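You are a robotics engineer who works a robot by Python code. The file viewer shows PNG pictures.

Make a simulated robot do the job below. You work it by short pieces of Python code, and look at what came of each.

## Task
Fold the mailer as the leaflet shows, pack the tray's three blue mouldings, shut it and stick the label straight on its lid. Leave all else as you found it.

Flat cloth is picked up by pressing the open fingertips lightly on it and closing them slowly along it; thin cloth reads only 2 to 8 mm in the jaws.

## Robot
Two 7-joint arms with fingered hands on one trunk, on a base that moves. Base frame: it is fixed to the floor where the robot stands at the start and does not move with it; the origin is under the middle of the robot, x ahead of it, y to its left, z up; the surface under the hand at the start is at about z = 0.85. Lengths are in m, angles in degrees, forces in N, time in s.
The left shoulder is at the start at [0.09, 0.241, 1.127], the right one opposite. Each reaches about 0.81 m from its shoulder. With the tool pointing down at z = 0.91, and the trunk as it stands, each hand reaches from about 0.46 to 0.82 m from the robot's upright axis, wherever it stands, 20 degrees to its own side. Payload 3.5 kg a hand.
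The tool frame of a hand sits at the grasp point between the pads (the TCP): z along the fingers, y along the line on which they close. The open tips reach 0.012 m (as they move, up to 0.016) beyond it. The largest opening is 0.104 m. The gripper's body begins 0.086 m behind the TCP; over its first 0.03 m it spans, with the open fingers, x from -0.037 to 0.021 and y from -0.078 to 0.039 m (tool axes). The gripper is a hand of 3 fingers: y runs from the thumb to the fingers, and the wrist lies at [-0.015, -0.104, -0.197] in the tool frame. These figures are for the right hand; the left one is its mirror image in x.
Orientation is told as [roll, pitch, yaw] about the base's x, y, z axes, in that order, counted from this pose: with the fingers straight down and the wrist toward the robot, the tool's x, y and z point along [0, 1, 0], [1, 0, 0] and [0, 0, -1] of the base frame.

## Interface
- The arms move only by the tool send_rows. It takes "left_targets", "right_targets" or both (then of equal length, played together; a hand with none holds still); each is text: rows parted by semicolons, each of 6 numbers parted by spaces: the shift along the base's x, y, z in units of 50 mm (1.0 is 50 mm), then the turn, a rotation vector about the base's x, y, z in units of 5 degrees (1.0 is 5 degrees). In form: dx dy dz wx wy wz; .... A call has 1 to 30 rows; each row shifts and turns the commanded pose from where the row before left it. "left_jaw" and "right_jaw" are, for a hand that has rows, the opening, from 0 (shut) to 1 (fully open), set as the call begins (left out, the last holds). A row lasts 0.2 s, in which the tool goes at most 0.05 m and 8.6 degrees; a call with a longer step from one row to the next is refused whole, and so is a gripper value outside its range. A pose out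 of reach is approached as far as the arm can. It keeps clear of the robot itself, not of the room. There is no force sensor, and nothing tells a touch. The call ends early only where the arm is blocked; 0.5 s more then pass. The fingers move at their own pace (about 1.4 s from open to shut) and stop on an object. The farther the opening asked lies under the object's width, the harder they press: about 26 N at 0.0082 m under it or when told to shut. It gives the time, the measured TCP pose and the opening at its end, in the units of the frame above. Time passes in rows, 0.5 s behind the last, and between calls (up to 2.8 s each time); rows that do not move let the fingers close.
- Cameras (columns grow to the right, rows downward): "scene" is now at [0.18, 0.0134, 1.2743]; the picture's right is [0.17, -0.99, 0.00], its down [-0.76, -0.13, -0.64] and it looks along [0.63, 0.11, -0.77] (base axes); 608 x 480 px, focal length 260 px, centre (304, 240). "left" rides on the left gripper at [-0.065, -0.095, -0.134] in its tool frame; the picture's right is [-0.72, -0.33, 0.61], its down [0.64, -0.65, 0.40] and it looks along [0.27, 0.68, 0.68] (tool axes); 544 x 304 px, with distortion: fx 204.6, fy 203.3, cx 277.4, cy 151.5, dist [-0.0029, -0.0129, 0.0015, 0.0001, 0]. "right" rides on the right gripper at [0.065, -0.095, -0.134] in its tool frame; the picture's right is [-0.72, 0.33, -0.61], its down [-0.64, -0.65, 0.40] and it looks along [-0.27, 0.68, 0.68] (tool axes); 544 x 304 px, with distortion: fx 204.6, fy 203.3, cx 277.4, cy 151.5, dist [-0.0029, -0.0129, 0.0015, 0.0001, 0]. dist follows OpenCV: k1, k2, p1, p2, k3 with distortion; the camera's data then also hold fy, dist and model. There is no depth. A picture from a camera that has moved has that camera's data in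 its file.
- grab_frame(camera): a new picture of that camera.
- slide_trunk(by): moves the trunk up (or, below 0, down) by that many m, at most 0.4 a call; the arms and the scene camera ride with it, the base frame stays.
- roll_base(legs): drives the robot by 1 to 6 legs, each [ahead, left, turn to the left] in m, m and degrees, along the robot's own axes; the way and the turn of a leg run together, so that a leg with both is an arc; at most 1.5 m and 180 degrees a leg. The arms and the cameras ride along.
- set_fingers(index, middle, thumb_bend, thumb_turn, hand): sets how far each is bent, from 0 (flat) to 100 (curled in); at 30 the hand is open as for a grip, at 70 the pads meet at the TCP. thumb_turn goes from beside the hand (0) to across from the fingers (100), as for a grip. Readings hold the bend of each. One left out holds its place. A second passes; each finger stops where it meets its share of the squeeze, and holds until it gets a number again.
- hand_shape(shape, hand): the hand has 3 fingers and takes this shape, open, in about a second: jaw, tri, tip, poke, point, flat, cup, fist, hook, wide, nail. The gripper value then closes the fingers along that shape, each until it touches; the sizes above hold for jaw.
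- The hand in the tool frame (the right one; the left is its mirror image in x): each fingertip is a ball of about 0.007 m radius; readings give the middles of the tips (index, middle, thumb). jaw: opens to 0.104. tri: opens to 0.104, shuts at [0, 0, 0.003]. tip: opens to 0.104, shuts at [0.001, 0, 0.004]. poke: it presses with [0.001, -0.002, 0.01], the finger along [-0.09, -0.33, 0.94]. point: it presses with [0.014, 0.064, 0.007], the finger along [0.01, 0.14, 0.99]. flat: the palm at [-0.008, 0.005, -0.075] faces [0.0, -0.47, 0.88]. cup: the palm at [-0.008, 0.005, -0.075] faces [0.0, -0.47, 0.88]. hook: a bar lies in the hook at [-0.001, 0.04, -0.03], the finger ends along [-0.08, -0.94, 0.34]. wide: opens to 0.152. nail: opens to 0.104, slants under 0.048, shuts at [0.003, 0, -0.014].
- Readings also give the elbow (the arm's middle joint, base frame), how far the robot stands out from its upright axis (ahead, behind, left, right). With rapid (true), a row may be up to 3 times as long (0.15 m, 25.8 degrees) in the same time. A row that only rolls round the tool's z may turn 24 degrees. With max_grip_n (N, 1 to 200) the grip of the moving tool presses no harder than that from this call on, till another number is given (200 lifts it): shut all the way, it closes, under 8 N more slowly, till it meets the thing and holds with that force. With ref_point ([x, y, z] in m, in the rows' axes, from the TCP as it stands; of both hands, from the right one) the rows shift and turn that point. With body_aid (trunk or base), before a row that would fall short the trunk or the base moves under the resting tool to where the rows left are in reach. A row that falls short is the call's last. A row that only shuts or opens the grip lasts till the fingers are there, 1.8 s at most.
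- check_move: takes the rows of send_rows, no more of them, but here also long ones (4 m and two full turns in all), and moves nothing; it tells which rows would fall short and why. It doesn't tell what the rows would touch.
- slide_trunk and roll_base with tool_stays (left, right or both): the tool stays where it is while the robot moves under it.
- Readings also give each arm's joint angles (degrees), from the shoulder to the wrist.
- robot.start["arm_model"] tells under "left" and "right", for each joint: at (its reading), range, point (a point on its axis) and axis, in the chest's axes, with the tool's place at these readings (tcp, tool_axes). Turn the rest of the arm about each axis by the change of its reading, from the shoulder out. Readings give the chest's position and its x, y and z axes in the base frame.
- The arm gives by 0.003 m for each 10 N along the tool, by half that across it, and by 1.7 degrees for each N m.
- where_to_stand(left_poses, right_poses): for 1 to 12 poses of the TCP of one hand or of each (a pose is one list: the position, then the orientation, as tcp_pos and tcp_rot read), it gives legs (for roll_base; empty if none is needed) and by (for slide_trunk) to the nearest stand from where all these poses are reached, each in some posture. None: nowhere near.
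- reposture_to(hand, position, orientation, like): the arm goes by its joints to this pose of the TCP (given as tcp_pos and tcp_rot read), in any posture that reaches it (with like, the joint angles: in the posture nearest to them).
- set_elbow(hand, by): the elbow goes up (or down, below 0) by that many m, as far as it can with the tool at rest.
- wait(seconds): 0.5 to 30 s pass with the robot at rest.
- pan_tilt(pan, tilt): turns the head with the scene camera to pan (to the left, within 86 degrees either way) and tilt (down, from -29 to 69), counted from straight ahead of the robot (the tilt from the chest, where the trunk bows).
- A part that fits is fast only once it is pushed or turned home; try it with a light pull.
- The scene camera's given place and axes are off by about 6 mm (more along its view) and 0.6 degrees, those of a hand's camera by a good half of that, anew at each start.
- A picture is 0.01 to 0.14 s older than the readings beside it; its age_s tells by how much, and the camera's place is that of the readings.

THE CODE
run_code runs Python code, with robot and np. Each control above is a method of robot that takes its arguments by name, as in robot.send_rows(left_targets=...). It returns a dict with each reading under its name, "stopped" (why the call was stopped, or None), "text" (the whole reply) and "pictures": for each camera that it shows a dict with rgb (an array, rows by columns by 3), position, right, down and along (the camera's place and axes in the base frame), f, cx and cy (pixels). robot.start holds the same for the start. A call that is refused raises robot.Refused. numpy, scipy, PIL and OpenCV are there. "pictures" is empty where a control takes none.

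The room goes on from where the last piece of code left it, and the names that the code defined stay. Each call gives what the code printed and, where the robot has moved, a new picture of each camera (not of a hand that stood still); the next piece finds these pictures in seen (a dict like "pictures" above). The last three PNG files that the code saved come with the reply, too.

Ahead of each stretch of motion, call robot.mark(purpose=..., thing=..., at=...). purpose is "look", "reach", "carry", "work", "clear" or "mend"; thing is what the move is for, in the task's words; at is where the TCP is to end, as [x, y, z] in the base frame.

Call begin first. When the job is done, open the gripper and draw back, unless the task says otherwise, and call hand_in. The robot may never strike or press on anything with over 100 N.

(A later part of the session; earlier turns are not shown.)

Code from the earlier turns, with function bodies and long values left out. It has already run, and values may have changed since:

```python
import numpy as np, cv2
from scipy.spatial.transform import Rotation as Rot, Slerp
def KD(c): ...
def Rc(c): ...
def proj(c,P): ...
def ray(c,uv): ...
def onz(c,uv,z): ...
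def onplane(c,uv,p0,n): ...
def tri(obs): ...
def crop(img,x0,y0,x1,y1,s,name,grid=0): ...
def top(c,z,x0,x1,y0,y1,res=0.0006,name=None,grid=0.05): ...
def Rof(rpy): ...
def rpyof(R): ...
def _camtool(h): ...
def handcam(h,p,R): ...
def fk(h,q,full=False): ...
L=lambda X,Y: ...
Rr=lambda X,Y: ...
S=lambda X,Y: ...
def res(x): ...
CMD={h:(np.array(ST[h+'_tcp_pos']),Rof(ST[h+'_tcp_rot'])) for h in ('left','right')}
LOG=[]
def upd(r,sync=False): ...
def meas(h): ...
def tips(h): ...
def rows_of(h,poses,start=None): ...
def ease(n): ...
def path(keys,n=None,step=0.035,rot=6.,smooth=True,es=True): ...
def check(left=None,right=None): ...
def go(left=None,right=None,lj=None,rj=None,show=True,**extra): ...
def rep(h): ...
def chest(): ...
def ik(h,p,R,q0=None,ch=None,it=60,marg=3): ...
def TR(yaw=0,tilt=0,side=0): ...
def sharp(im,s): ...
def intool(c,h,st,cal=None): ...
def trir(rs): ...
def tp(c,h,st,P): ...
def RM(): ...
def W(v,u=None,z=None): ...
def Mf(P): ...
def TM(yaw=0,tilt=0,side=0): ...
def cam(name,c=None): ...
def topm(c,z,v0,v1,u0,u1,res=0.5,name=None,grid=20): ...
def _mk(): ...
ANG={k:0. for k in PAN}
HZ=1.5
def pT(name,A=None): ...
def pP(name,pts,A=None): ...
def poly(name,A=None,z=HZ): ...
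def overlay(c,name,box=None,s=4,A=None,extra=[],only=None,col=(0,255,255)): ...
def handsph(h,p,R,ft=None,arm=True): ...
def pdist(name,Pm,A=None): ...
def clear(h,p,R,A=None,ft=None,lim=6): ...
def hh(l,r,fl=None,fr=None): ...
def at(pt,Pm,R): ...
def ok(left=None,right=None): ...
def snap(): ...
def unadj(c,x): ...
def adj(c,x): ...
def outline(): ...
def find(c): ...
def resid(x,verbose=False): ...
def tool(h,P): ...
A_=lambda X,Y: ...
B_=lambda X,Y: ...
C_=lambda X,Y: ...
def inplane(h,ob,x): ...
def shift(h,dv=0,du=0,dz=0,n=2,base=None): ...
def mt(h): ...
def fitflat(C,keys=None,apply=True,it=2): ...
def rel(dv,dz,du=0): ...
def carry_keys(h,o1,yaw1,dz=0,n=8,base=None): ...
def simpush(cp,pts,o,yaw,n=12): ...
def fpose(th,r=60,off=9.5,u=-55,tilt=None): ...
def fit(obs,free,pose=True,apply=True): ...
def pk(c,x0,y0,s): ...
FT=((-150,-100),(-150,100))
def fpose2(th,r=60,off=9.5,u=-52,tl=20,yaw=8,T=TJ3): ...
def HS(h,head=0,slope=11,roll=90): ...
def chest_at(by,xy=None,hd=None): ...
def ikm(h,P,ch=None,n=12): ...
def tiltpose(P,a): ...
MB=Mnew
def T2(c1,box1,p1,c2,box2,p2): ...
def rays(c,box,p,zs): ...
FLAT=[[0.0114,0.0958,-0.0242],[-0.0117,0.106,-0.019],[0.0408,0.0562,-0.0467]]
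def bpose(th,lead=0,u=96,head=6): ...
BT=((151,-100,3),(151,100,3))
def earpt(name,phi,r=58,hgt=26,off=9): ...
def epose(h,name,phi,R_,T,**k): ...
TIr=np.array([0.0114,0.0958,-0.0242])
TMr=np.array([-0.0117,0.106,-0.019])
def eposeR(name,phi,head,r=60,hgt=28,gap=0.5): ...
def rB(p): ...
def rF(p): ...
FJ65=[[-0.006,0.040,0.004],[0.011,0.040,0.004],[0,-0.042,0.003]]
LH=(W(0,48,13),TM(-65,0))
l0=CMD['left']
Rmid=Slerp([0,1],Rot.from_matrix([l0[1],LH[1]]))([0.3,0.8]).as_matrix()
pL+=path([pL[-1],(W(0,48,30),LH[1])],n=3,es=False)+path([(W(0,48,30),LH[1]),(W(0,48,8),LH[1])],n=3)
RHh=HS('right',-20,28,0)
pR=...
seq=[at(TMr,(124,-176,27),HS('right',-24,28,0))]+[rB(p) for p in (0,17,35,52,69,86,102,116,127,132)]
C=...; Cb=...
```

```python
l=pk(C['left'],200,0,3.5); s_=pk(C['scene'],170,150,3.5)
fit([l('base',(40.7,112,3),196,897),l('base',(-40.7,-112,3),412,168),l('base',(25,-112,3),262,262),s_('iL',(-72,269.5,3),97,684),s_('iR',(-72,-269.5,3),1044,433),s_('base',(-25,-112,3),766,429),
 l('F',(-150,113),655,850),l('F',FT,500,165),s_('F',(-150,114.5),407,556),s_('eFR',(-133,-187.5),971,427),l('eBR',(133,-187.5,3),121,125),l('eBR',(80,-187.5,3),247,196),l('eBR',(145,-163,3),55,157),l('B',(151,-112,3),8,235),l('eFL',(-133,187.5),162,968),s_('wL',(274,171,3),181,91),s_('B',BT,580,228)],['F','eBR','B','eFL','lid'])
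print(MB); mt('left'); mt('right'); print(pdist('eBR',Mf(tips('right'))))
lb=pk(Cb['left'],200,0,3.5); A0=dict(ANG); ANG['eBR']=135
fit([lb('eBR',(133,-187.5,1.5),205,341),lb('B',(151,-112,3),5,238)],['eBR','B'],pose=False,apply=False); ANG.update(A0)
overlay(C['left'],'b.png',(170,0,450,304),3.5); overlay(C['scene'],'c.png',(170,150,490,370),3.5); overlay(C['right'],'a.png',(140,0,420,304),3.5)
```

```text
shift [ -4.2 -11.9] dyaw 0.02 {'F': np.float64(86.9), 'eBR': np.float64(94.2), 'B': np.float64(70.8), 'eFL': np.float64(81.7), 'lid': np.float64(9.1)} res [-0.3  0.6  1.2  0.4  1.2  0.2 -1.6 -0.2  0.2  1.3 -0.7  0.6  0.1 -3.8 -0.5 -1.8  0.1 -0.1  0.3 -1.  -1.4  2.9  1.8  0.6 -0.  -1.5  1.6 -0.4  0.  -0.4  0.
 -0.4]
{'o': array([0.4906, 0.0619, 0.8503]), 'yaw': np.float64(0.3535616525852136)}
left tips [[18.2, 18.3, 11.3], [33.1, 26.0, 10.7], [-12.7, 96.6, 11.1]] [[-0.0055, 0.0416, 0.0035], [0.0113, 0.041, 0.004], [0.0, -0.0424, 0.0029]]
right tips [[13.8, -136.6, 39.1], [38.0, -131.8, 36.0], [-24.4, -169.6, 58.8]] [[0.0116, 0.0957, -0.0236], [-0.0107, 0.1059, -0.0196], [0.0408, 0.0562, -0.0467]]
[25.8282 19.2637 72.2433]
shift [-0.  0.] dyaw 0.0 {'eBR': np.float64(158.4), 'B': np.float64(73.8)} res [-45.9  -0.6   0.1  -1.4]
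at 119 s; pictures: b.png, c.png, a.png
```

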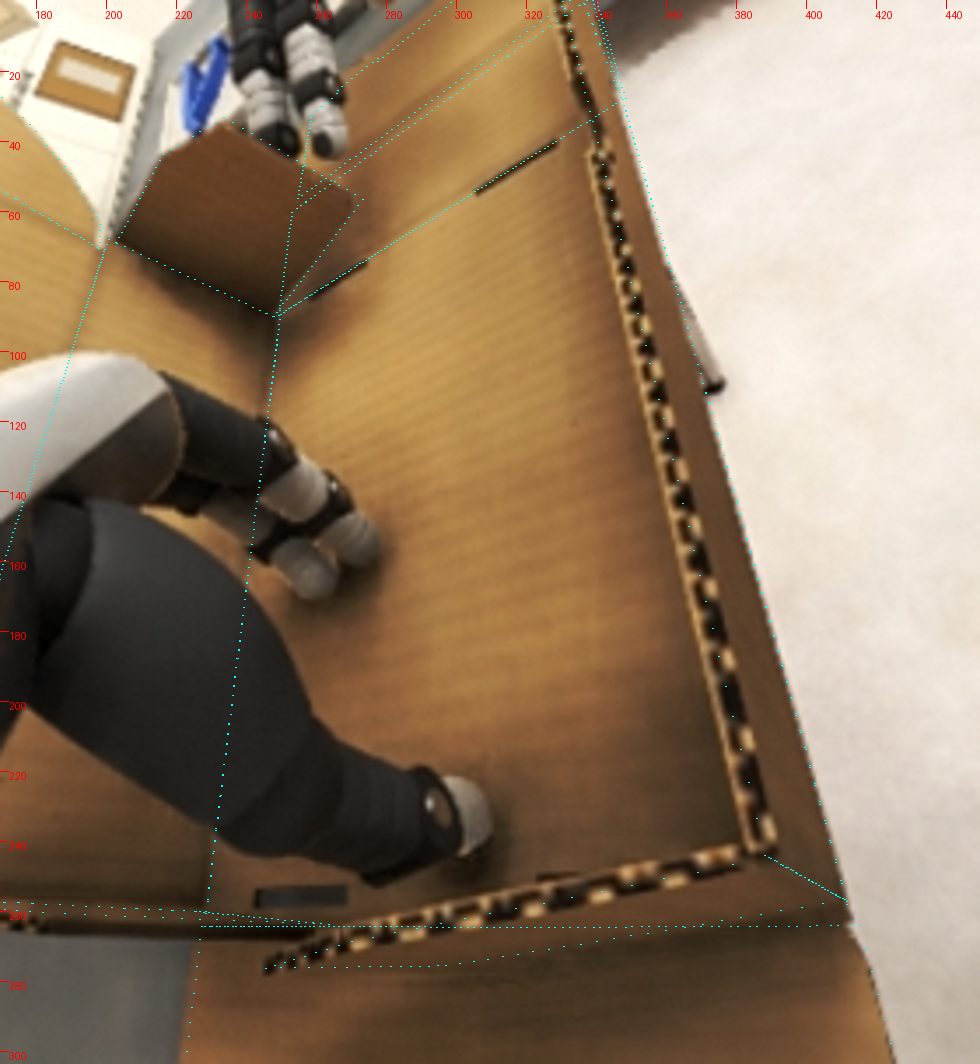

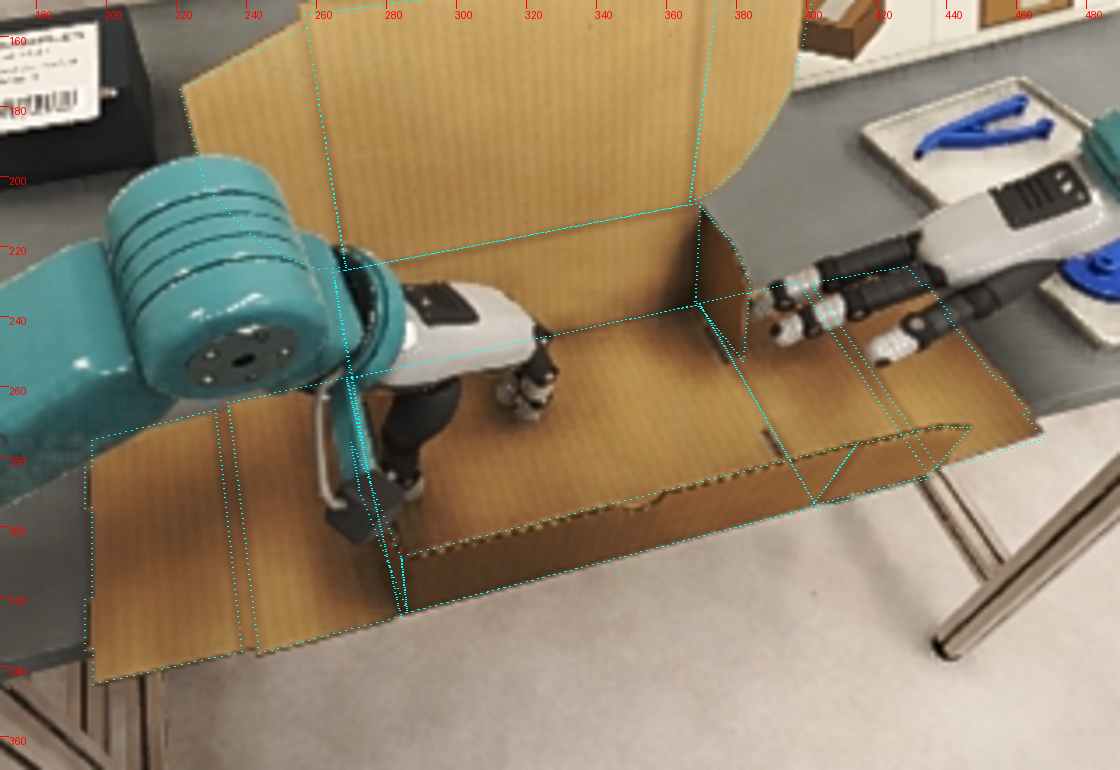

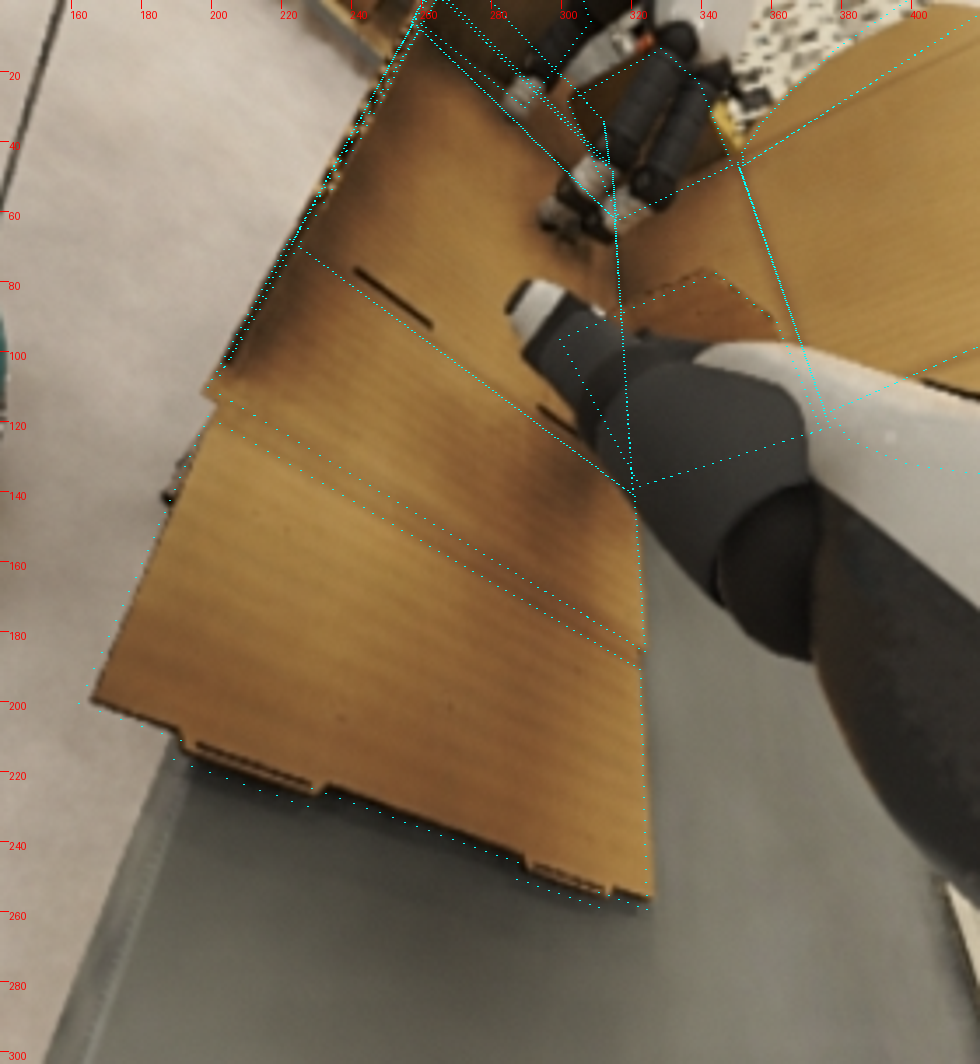

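```python
overlay(C['scene'],'a.png',(200,80,420,280),5,only=['B','lid','tuck','wL','wR','eBR'])
overlay(Cb['scene'],'b.png',(200,80,420,280),5,only=['B','lid','tuck','wL','wR'])
print(LOG[-3])
```

```text
t: 114.5
left_tcp_pos: [0.4957, 0.1199, 0.8646]
left_tcp_rot: [-0.2, -0.4, -64.4]
left_finger_gap: 0.0672
left_shape: jaw
left_bend: [44.0, 45.0, 44.0, 99.0]
left_fingertips: [[-0.0055, 0.0416, 0.0035], [0.0106, 0.0406, 0.0048], [0.0, -0.0424, 0.0029]]
left_joint angles: [54.0, 21.9, -58.2, 114.2, 39.9, -78.8, 21.2]
left_elbow: [0.4318, 0.4833, 0.9631]
right_tcp_pos: [0.5694, -0.2122, 0.8505]
right_tcp_rot: [0.1, -4.5, 66.3]
right_finger_gap: 0.096
right_shape: flat
right_bend: [1.0, 0.0, 70.0, 0.0]
right_fingertips: [[0.0122, 0.0966, -0.0259], [-0.0112, 0.1067, -0.0188], [0.0408, 0.0562, -0.0467]]
right_joint angles: [80.6, 35.2, -70.9, 35.4, 116.8, -79.2, -89.6]
right_elbow: [0.2795, -0.2244, 1.0842]
left joints allow a turn about the tool's z of: [190.0, -60.0]
right joints allow a turn about the tool's z of: [200.0, 0.0]
trunk travel left (down, up): [-0.256, 0.498]
robot x, y, heading: [0.0637, 0.2401, -14.9]
stands out: [0.649, 0.24, 0.398, 0.481]
chest position: [0.1188, 0.2239, 1.1631]
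chest axes: [[0.9533, -0.2538, -0.1637], [0.2573, 0.9663, 0.0], [0.1582, -0.0421, 0.9865]]
head pan, tilt: [0.0, 49.9]
at 119 s; pictures: a.png, b.png
```

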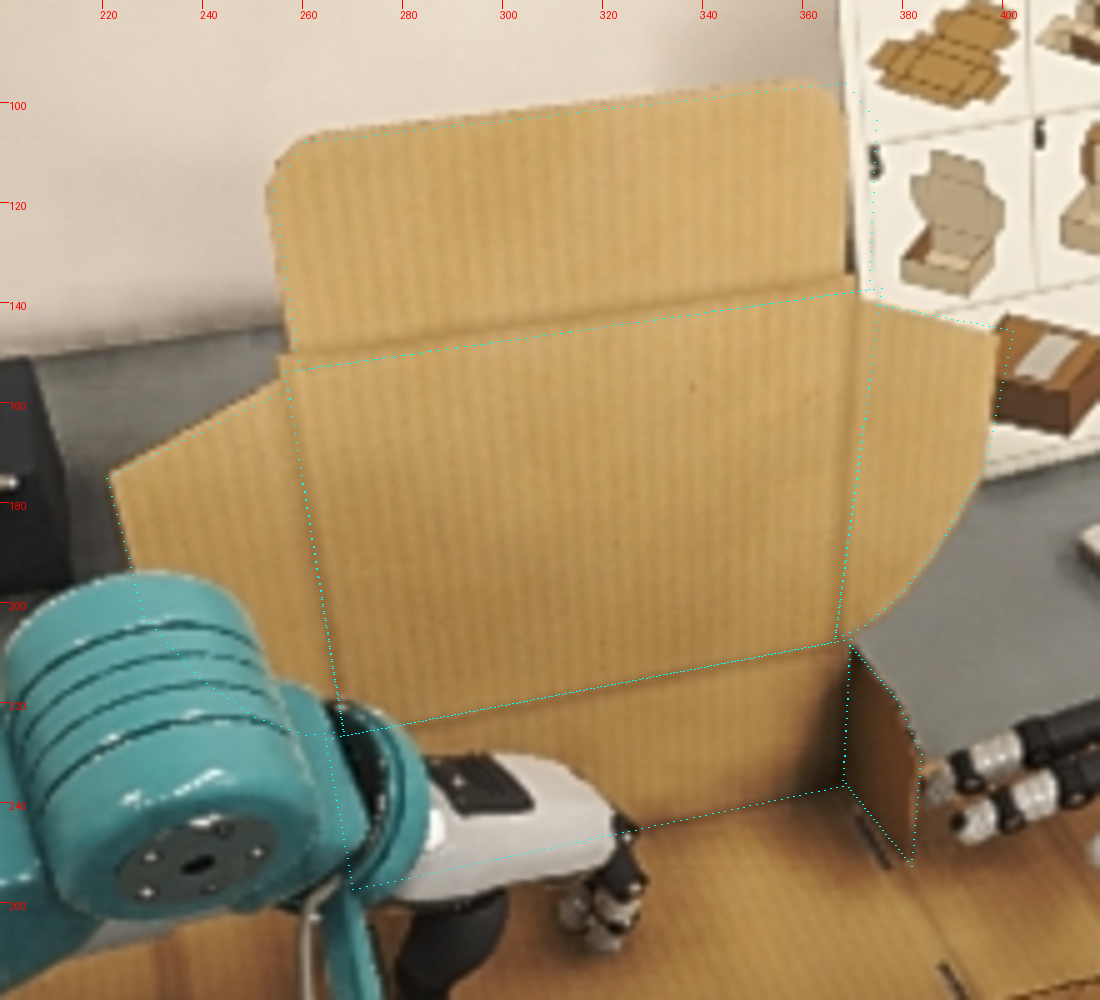

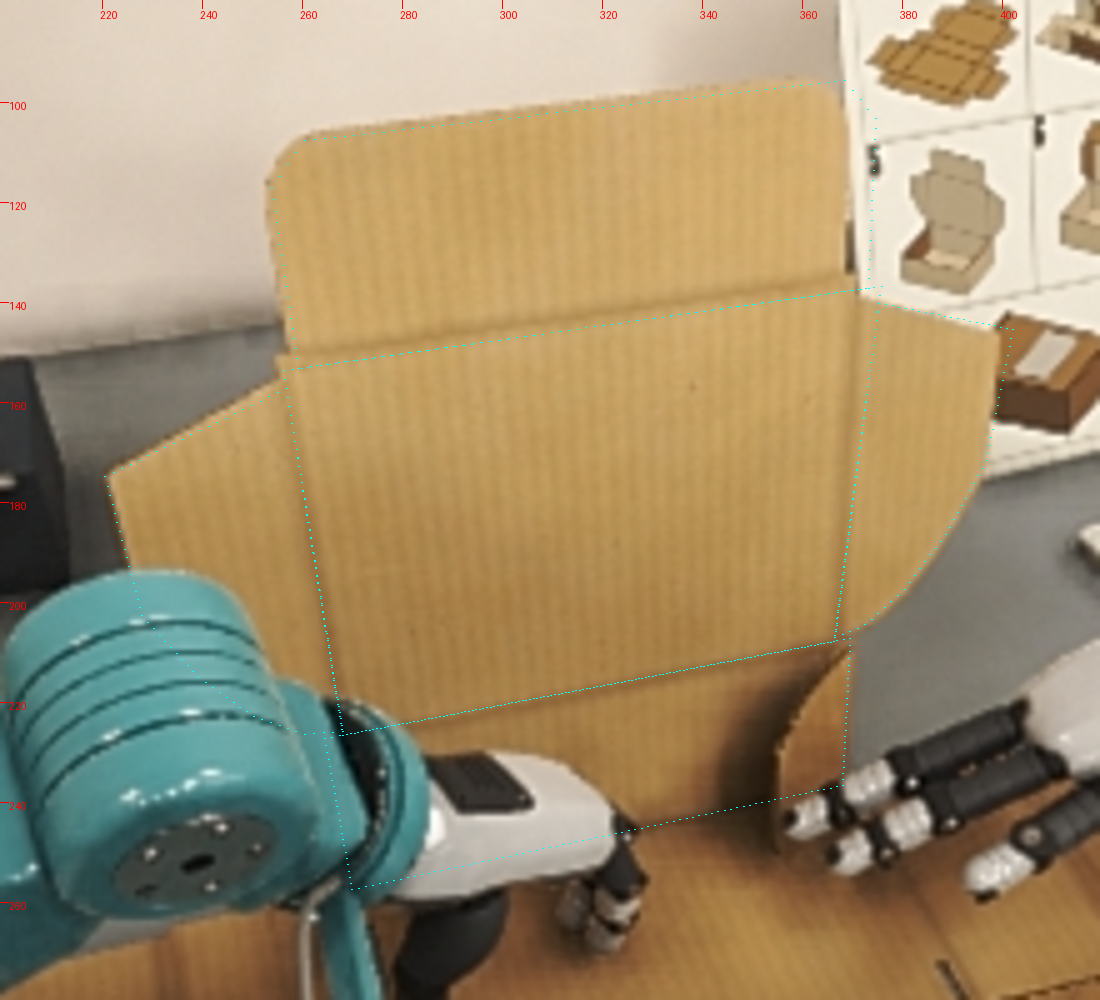

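```python
CMD['right']=meas('right')
Rp=HS('right',-10,20,0); fdir=Rp@np.array([0,0.84,0.545]); TC=TMr-np.array([0,0.84,0.545])*0.014
def ppose(B,dz=0,du=0):
    q=pP('eBR',[(145,-162,1.5)],dict(ANG,B=B))[0]; return at(TC,q+[0,du,7.8+dz],Rp)
k1=at(TMr,(48,-140,92),Rp); k2=ppose(71,8)
seq=path([CMD['right'],at(TMr,(42,-140,62),HS('right',-12,24,0)),k1,k2],n=6)+[ppose(71,0),ppose(75,-2),ppose(80,-3,-1),ppose(85,-4,-2),ppose(90,-4.5,-3),ppose(92,-5,-4)]
print([(i,clear('right',*P,None,FLAT,lim=4)) for i,P in enumerate(seq[:7])])
if ok(None,seq):
    robot.mark(purpose='mend',thing='mailer back wall, upright again',at=seq[-1][0].tolist())
    go(right=seq); mt('right'); Cb=snap()
    go(right=[ppose(90,0,-4),ppose(87,6,-4),ppose(86,16,-8)]); C=snap(); ANG['B']=85; ANG['lid']=0; ANG['eBR']=90
    overlay(Cb['left'],'a.png',(150,0,350,150),5.5,A=dict(ANG,B=90)); overlay(C['left'],'b.png',(150,0,350,150),5.5); overlay(C['scene'],'c.png',(200,80,480,340),4)
```

```text
[(0, {}), (1, {}), (2, {}), (3, {}), (4, {'eBR': ('middletip', 3.9)}), (5, {}), (6, {'eBR': ('middle', 0.3)})]
right t 121.6 pos [ 0.4921 -0.1362  0.8729] rpy [0.0, -13.1, 80.5] err mm [-0.5 -0.5 -0.9] deg [ 0.1 -0.   0.1] gap 0.0001 bend [0.0, 0.0, 70.0, 0.0] q [74.3, 51.8, -71.6, 72.7, 126.4, -75.4, -85.9]
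right tips [[3.9, -109.5, 67.3], [28.5, -102.4, 66.4], [-32.3, -147.6, 80.8]] [[0.0116, 0.0957, -0.0236], [-0.0114, 0.1064, -0.0202], [0.0408, 0.0562, -0.0467]]
right t 122.7 pos [ 0.4995 -0.1396  0.8987] rpy [0.0, -13.0, 80.5] err mm [-0.4  0.  -0.9] deg [ 0.  -0.   0.1] gap 0.0001 bend [0.0, 0.0, 70.0, 0.0] q [77.1, 51.3, -70.5, 71.9, 126.1, -78.2, -83.5]
at 123 s; pictures: scene, right, left, a.png, b.png, c.png
```

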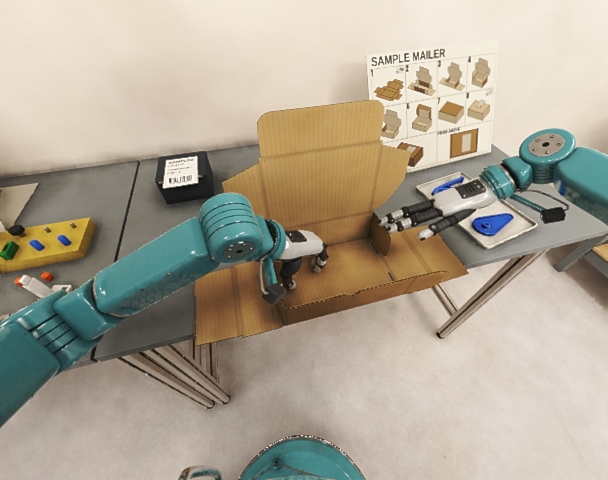

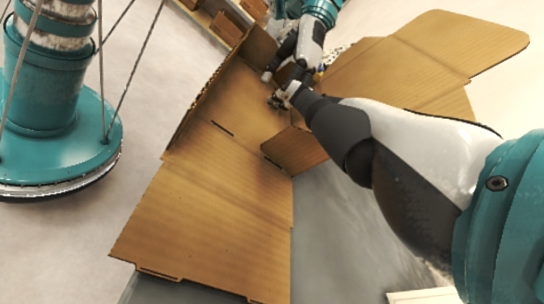

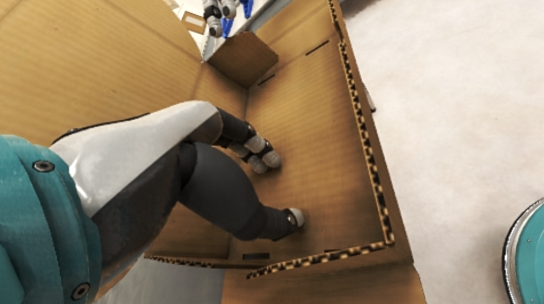

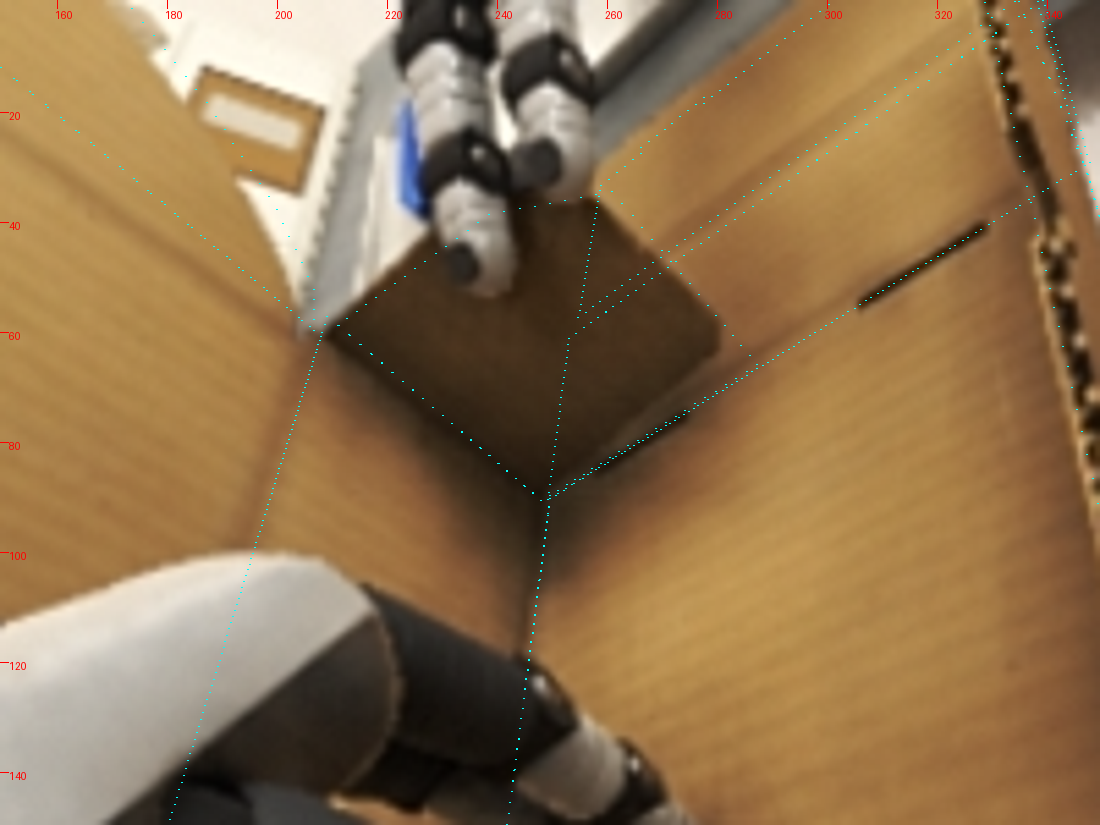

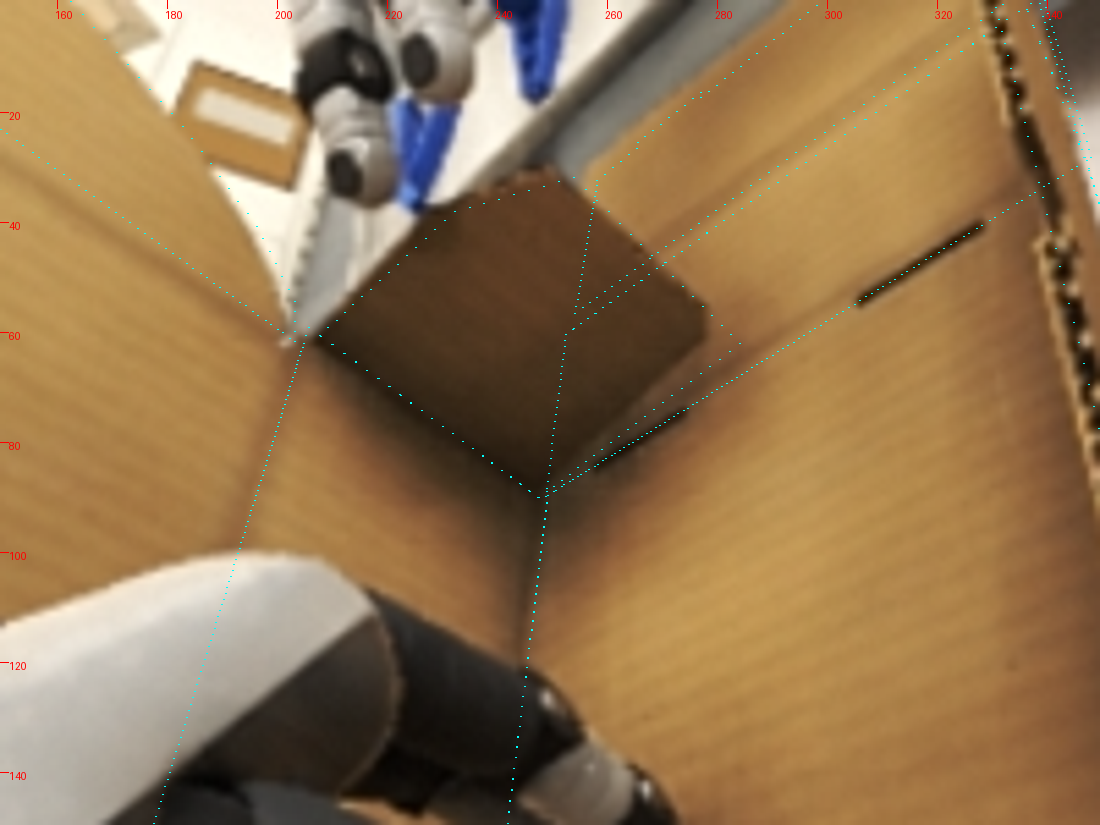

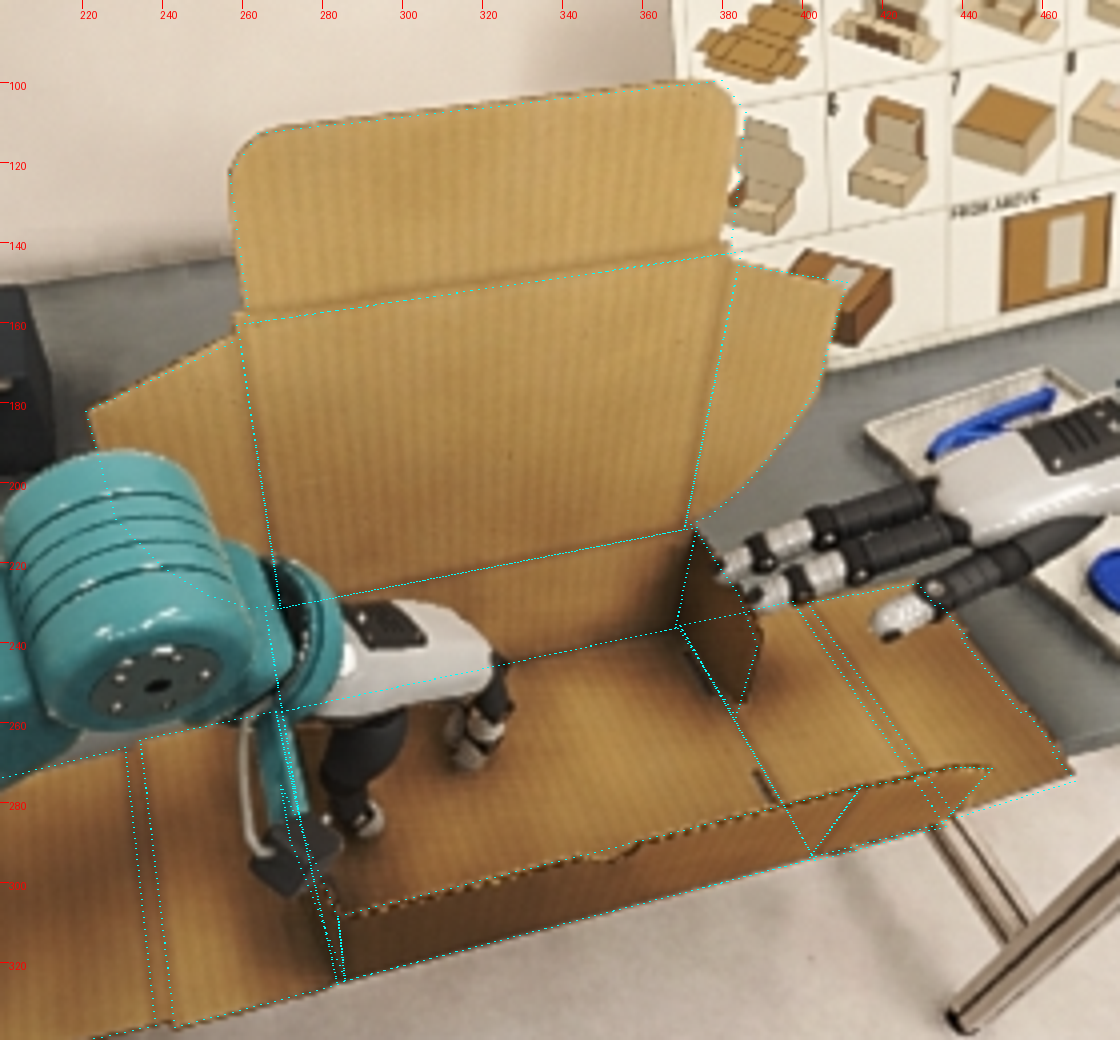

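```python
ANG['B']=84; ANG['eBR']=89
def rF(p): return eposeR('eFR',p,np.interp(p,[0,70,130],[0,6,14]),r=np.interp(p,[0,60,130],[58,60,64]),hgt=19)
R0_=HS('right',0,28,0)
seq=path([CMD['right'],at(TMr,(15,-165,80),HS('right',-6,24,0)),at(TMr,(-35,-212,38),R0_),at(TMr,(-80,-214,24),R0_),at(TMr,(-102,-195,21),R0_),rF(-12)],n=9,es=False)+[rF(p) for p in (2,18,35,52,69,86,102,116,126,131)]
print([(i,c) for i,c in enumerate(clear('right',*P,None,FLAT,lim=8) for P in seq[:9]) if c]); rep('left'); mt('left')
if ok(None,seq):
    robot.mark(purpose='work',thing='mailer front right ear',at=seq[-1][0].tolist())
    go(right=seq); mt('right'); Cb=snap()
    go(right=[rF(p) for p in (118,100,84,70)]); ANG['eFR']=88; C=snap()
    overlay(Cb['left'],'a.png',(170,0,410,170),4.5,A=dict(ANG,eFR=128)); overlay(C['left'],'b.png',(170,0,450,304),3.5); overlay(C['scene'],'c.png',(170,150,490,370),3.5)
```

```text
[]
left t 122.7 pos [0.4959 0.12   0.8647] rpy [-0.4, -0.3, -64.6] err mm [ 1.5 -1.8  6.4] deg [-0.4  0.2  0.1] gap 0.0521 bend [51.0, 47.0, 52.0, 100.0] q [54.3, 21.9, -58.1, 114.3, 40.3, -79.1, 21.2]
left tips [[13.8, 26.7, 10.3], [31.5, 28.8, 11.4], [-8.0, 85.1, 11.7]] [[-0.0059, 0.0319, 0.0043], [0.011, 0.0374, 0.0031], [-0.0009, -0.0303, 0.0025]]
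right t 127.0 pos [ 0.4824 -0.1218  0.8451] rpy [0.0, -5.4, 104.3] err mm [ 0.2  0.  -0.5] deg [ 0.4  0.1 -0.1] gap 0.0001 bend [0.0, 0.0, 70.0, 0.0] q [77.8, 41.9, -76.1, 65.9, 117.8, -88.8, -99.5]
right tips [[-44.2, -94.6, 28.6], [-24.1, -80.1, 24.2], [-61.3, -143.4, 46.6]] [[0.0124, 0.0976, -0.0247], [-0.0106, 0.1063, -0.0195], [0.0408, 0.0562, -0.0467]]
right t 128.2 pos [ 0.4666 -0.1857  0.8445] rpy [0.1, -5.3, 96.0] err mm [-0.5  0.8 -1.1] deg [ 0.3  0.1 -0.3] gap 0.0961 bend [0.0, 0.0, 70.0, 0.0] q [77.5, 48.9, -76.2, 62.9, 120.4, -88.5, -101.8]
at 128 s; pictures: scene, right, left, a.png, b.png, c.png
```

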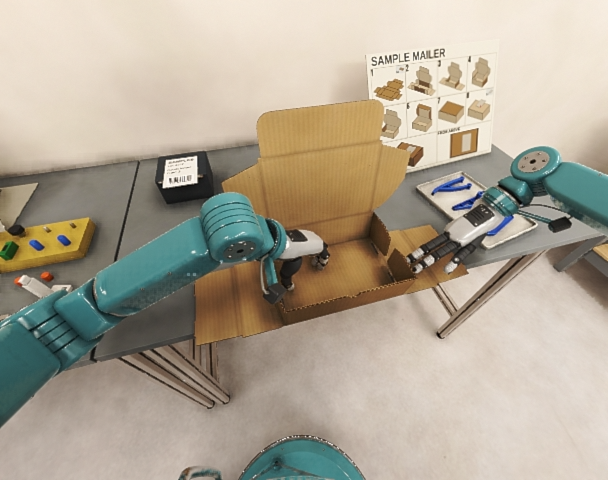

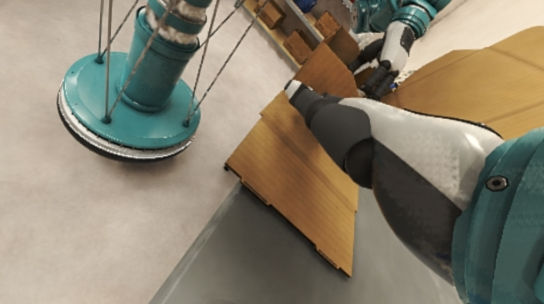

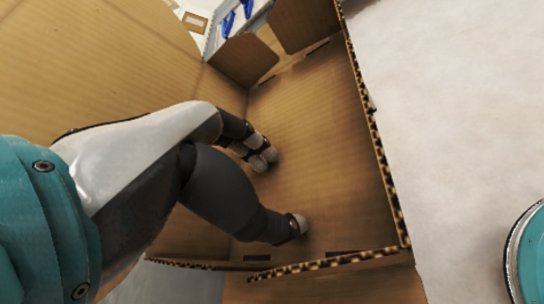

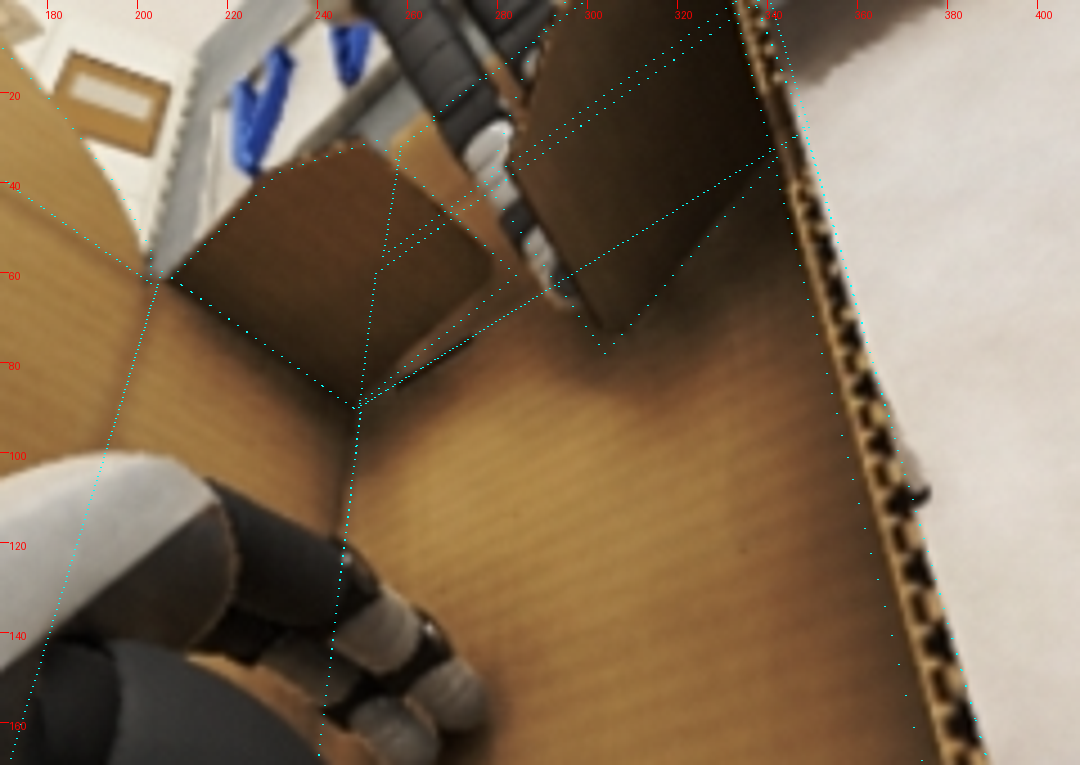

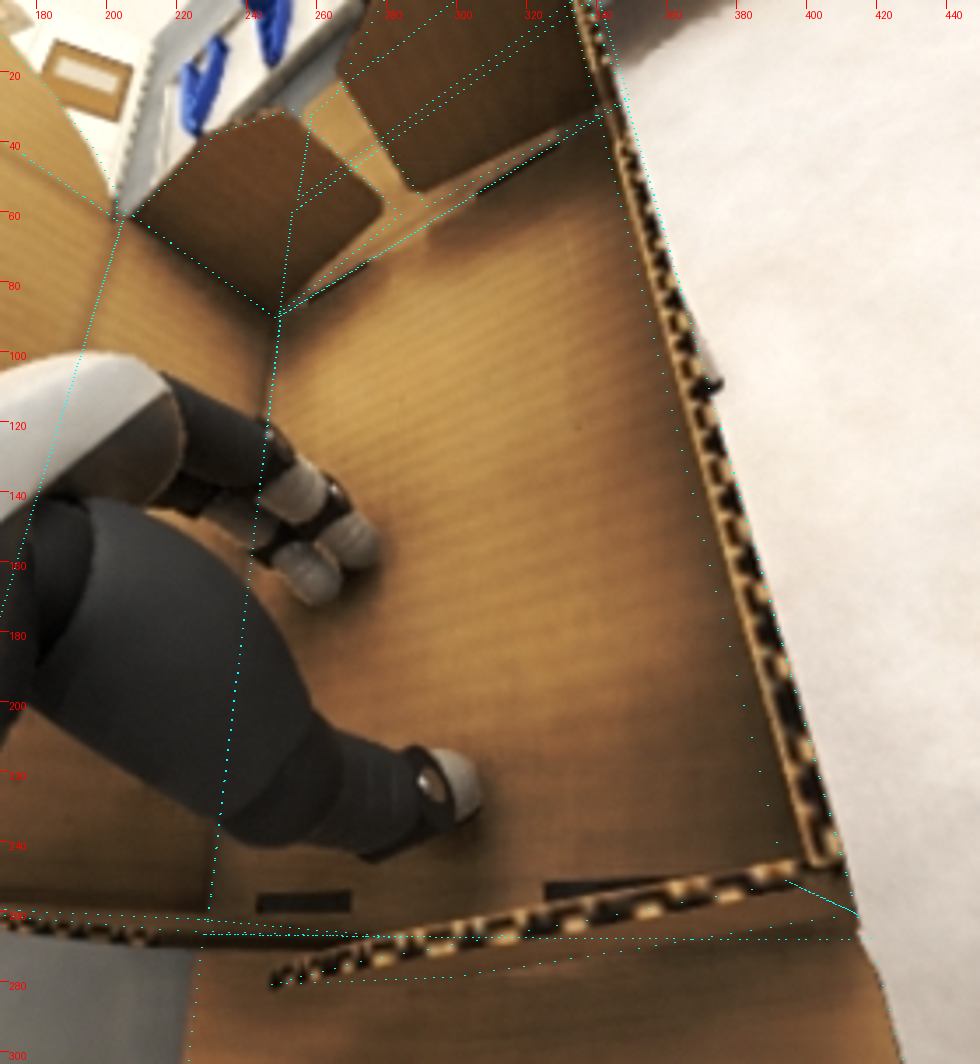

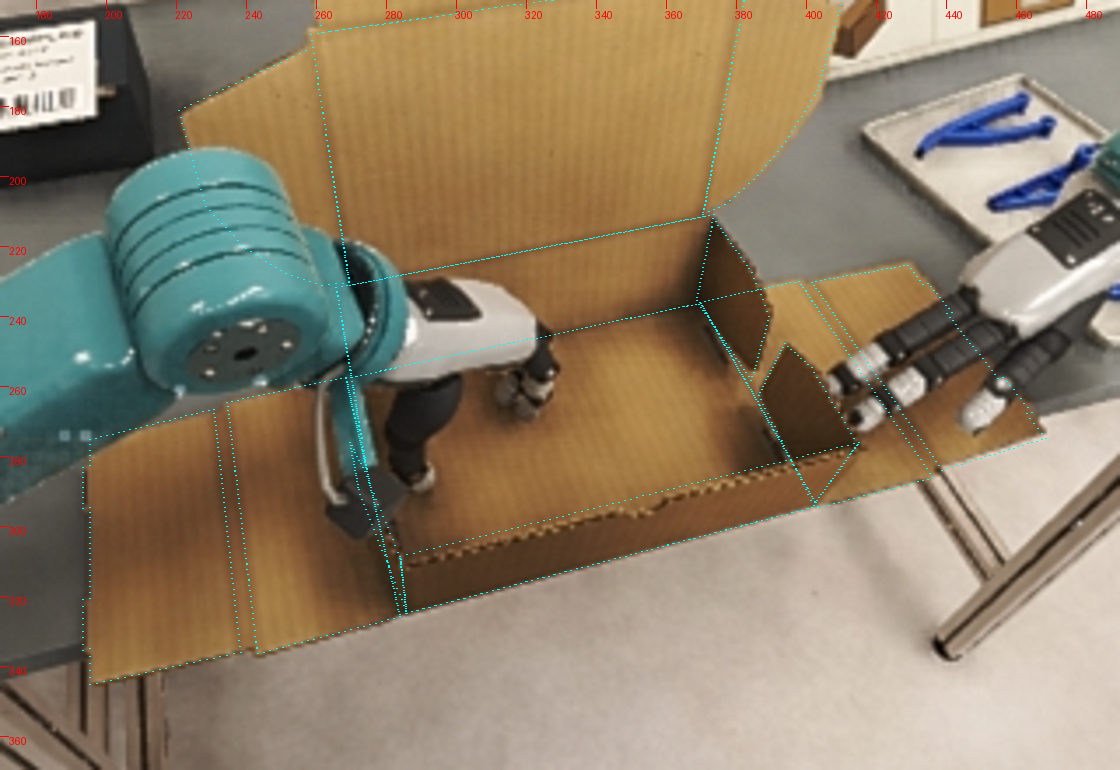

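```python
ANG['F']=84.5
def JF(h,j):
    m=1 if h=='right' else -1; y=0.007+0.052*j
    return [[m*0.006,y,0.004],[-m*0.011,y,0.004],[0,-y-0.001,0.003]]
def sideP(al,be,r,off=9):
    e=lambda g:np.array([np.cos(np.radians(g)),np.sin(np.radians(g))]); g=np.radians(al+be)
    return np.array([118,1.5])+72*e(al)+8*e(al+be/2)+r*e(al+be)+off*np.array([np.sin(g),-np.cos(g)])
def spose(h,wz,v,yaw,tilt,j):
    s=1 if h=='left' else -1
    return at(JF(h,j)[1],(v,s*wz[0],wz[1]),TM(-s*yaw,tilt))
def sideA(h,al,be):
    n='L' if h=='left' else 'R'; A=dict(ANG); A['o'+n]=al; A['s'+n]=be/2; A['i'+n]=be/2; return A
def stage1(h,v0=-63,v1=2):
    out=[]
    for al in (0,5,12,20,28,36,44,52,60,68,76,83,89):
        be=np.interp(al,[0,12,90],[2,16,34]); 
        out.append((al,be,spose(h,sideP(al,be,np.interp(al,[0,90],[60,56])),np.interp(al,[44,83],[v0,v1]),np.interp(al,[28,89],[70,86]),np.interp(al,[0,52,89],[38,38,32]),1)))
    return out
S1_=stage1('right')
for al,be,P in S1_[::2]:
    k=ik('right',*P); T=Mf(P[0]+np.array(JF('right',1))@P[1].T)
    print(al,np.round(T[1]),np.round(T[2]),clear('right',*P,sideA('right',al,be),JF('right',1),lim=5),round(k[1],3),np.round(k[0]),np.round(Mf(k[3][[3,5]])).tolist())
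pre=spose('right',(258,-24),-64,70,38,1); pre0=spose('right',(285,-15),-100,70,36,1)
out1=at(TMr,(-75,-262,55),HS('right',-5,22,0)); out2=(pre0[0]+[0,0,0.06],TM(74,24))
pa=path([CMD['right'],out1,out2]); print(len(pa),check(None,pa+path([out2,pre0,pre],n=5)+[s[2] for s in S1_]))
print([(i,c) for i,c in enumerate(clear('right',*P,None,FLAT,lim=10) for P in pa) if c], np.round(Mf(out2[0]+np.array(JF('right',1))@out2[1].T)))
```

```text
0 [ -63. -258.   -5.] [-106. -343.  -78.] {'iR': ('middle', -6.7), 'table': ('thumbtip', -85.2)} 0.0 [  55.   56.  -65.   42.  154.  -95. -119.] [[-337.0, -337.0, 180.0], [-146.0, -497.0, 53.0]]
12 [ -63. -253.   39.] [-106. -338.  -33.] {'iR': ('middle', -2.2), 'table': ('thumbtip', -40.8)} 0.0 [  56.   63.  -64.   56.  156.  -90. -113.] [[-364.0, -354.0, 206.0], [-146.0, -492.0, 97.0]]
28 [ -63. -234.   78.] [-106. -319.    5.] {'iR': ('indextip', 0.0), 'table': ('thumbtip', -2.4)} 0.0 [  57.   69.  -64.   69.  158.  -84. -107.] [[-387.0, -364.0, 228.0], [-146.0, -473.0, 136.0]]
44 [ -63. -205.  108.] [ -99. -293.   36.] {'iR': ('indextip', 0.4)} 0.0 [  60.   70.  -64.   76.  157.  -83. -102.] [[-386.0, -367.0, 237.0], [-128.0, -449.0, 166.0]]
60 [ -36. -168.  128.] [ -66. -260.   58.] {'iR': ('indextip', -2.9)} 0.0 [ 66.  65. -64.  77. 152. -82. -95.] [[-354.0, -361.0, 234.0], [-83.0, -415.0, 192.0]]
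76 [ -10. -128.  136.] [ -33. -224.   70.] {'iR': ('indextip', -1.6)} 0.0 [ 71.  57. -65.  76. 147. -82. -90.] [[-316.0, -349.0, 231.0], [-38.0, -374.0, 211.0]]
89 [  2. -94. 133.] [ -16. -195.   71.] {'iR': ('indextip', -0.5)} 0.0 [ 74.  52. -66.  76. 143. -81. -87.] [[-291.0, -338.0, 228.0], [-11.0, -339.0, 217.0]]
7 every row is in reach
right fingertips at the last pose, as now bent (base frame): [[0.471, -0.015, 1.026], [0.494, -0.005, 1.026], [0.439, -0.058, 1.024]]
[] [[-118. -273.   34.]
 [-102. -278.   34.]
 [-142. -380.  -14.]]
at 128 s; pictures: scene
```

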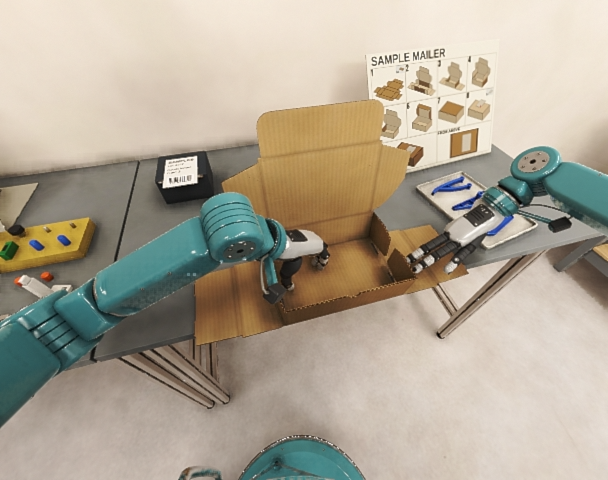

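```python
import os
C=snap()
overlay(C['scene'],'a.png',box=(130,120,520,440),s=3)
overlay(C['left'],'b.png',s=2)
overlay(C['right'],'c.png',s=2)
print(MB,{k:round(v,1) for k,v in ANG.items()})
rep('left');rep('right')
```

```text
{'o': array([0.4906, 0.0619, 0.8503]), 'yaw': np.float64(0.3535616525852136)} {'base': 0.0, 'F': 84.5, 'B': 84, 'lid': 0, 'tuck': np.float64(-8.0), 'eFL': np.float64(81.7), 'eBL': 87, 'wL': 0.0, 'oL': 0.0, 'sL': 0.0, 'iL': 0.0, 'eFR': 88, 'eBR': 89, 'wR': np.float64(-7.8), 'oR': 0.0, 'sR': 0.0, 'iR': 0.0}
left t 128.2 pos [0.4956 0.1187 0.8648] rpy [-0.3, -0.3, -64.6] err mm [ 1.2 -3.1  6.5] deg [-0.4  0.1  0.1] gap 0.0609 bend [45.0, 45.0, 48.0, 100.0] q [54.4, 21.7, -58.1, 114.3, 40.1, -79.2, 21.2]
right t 128.2 pos [ 0.4666 -0.1857  0.8445] rpy [0.1, -5.3, 96.0] err mm [-0.5  0.8 -1.1] deg [ 0.3  0.1 -0.3] gap 0.0961 bend [0.0, 0.0, 70.0, 0.0] q [77.5, 48.9, -76.2, 62.9, 120.4, -88.5, -101.8]
at 128 s; pictures: a.png, b.png, c.png
```

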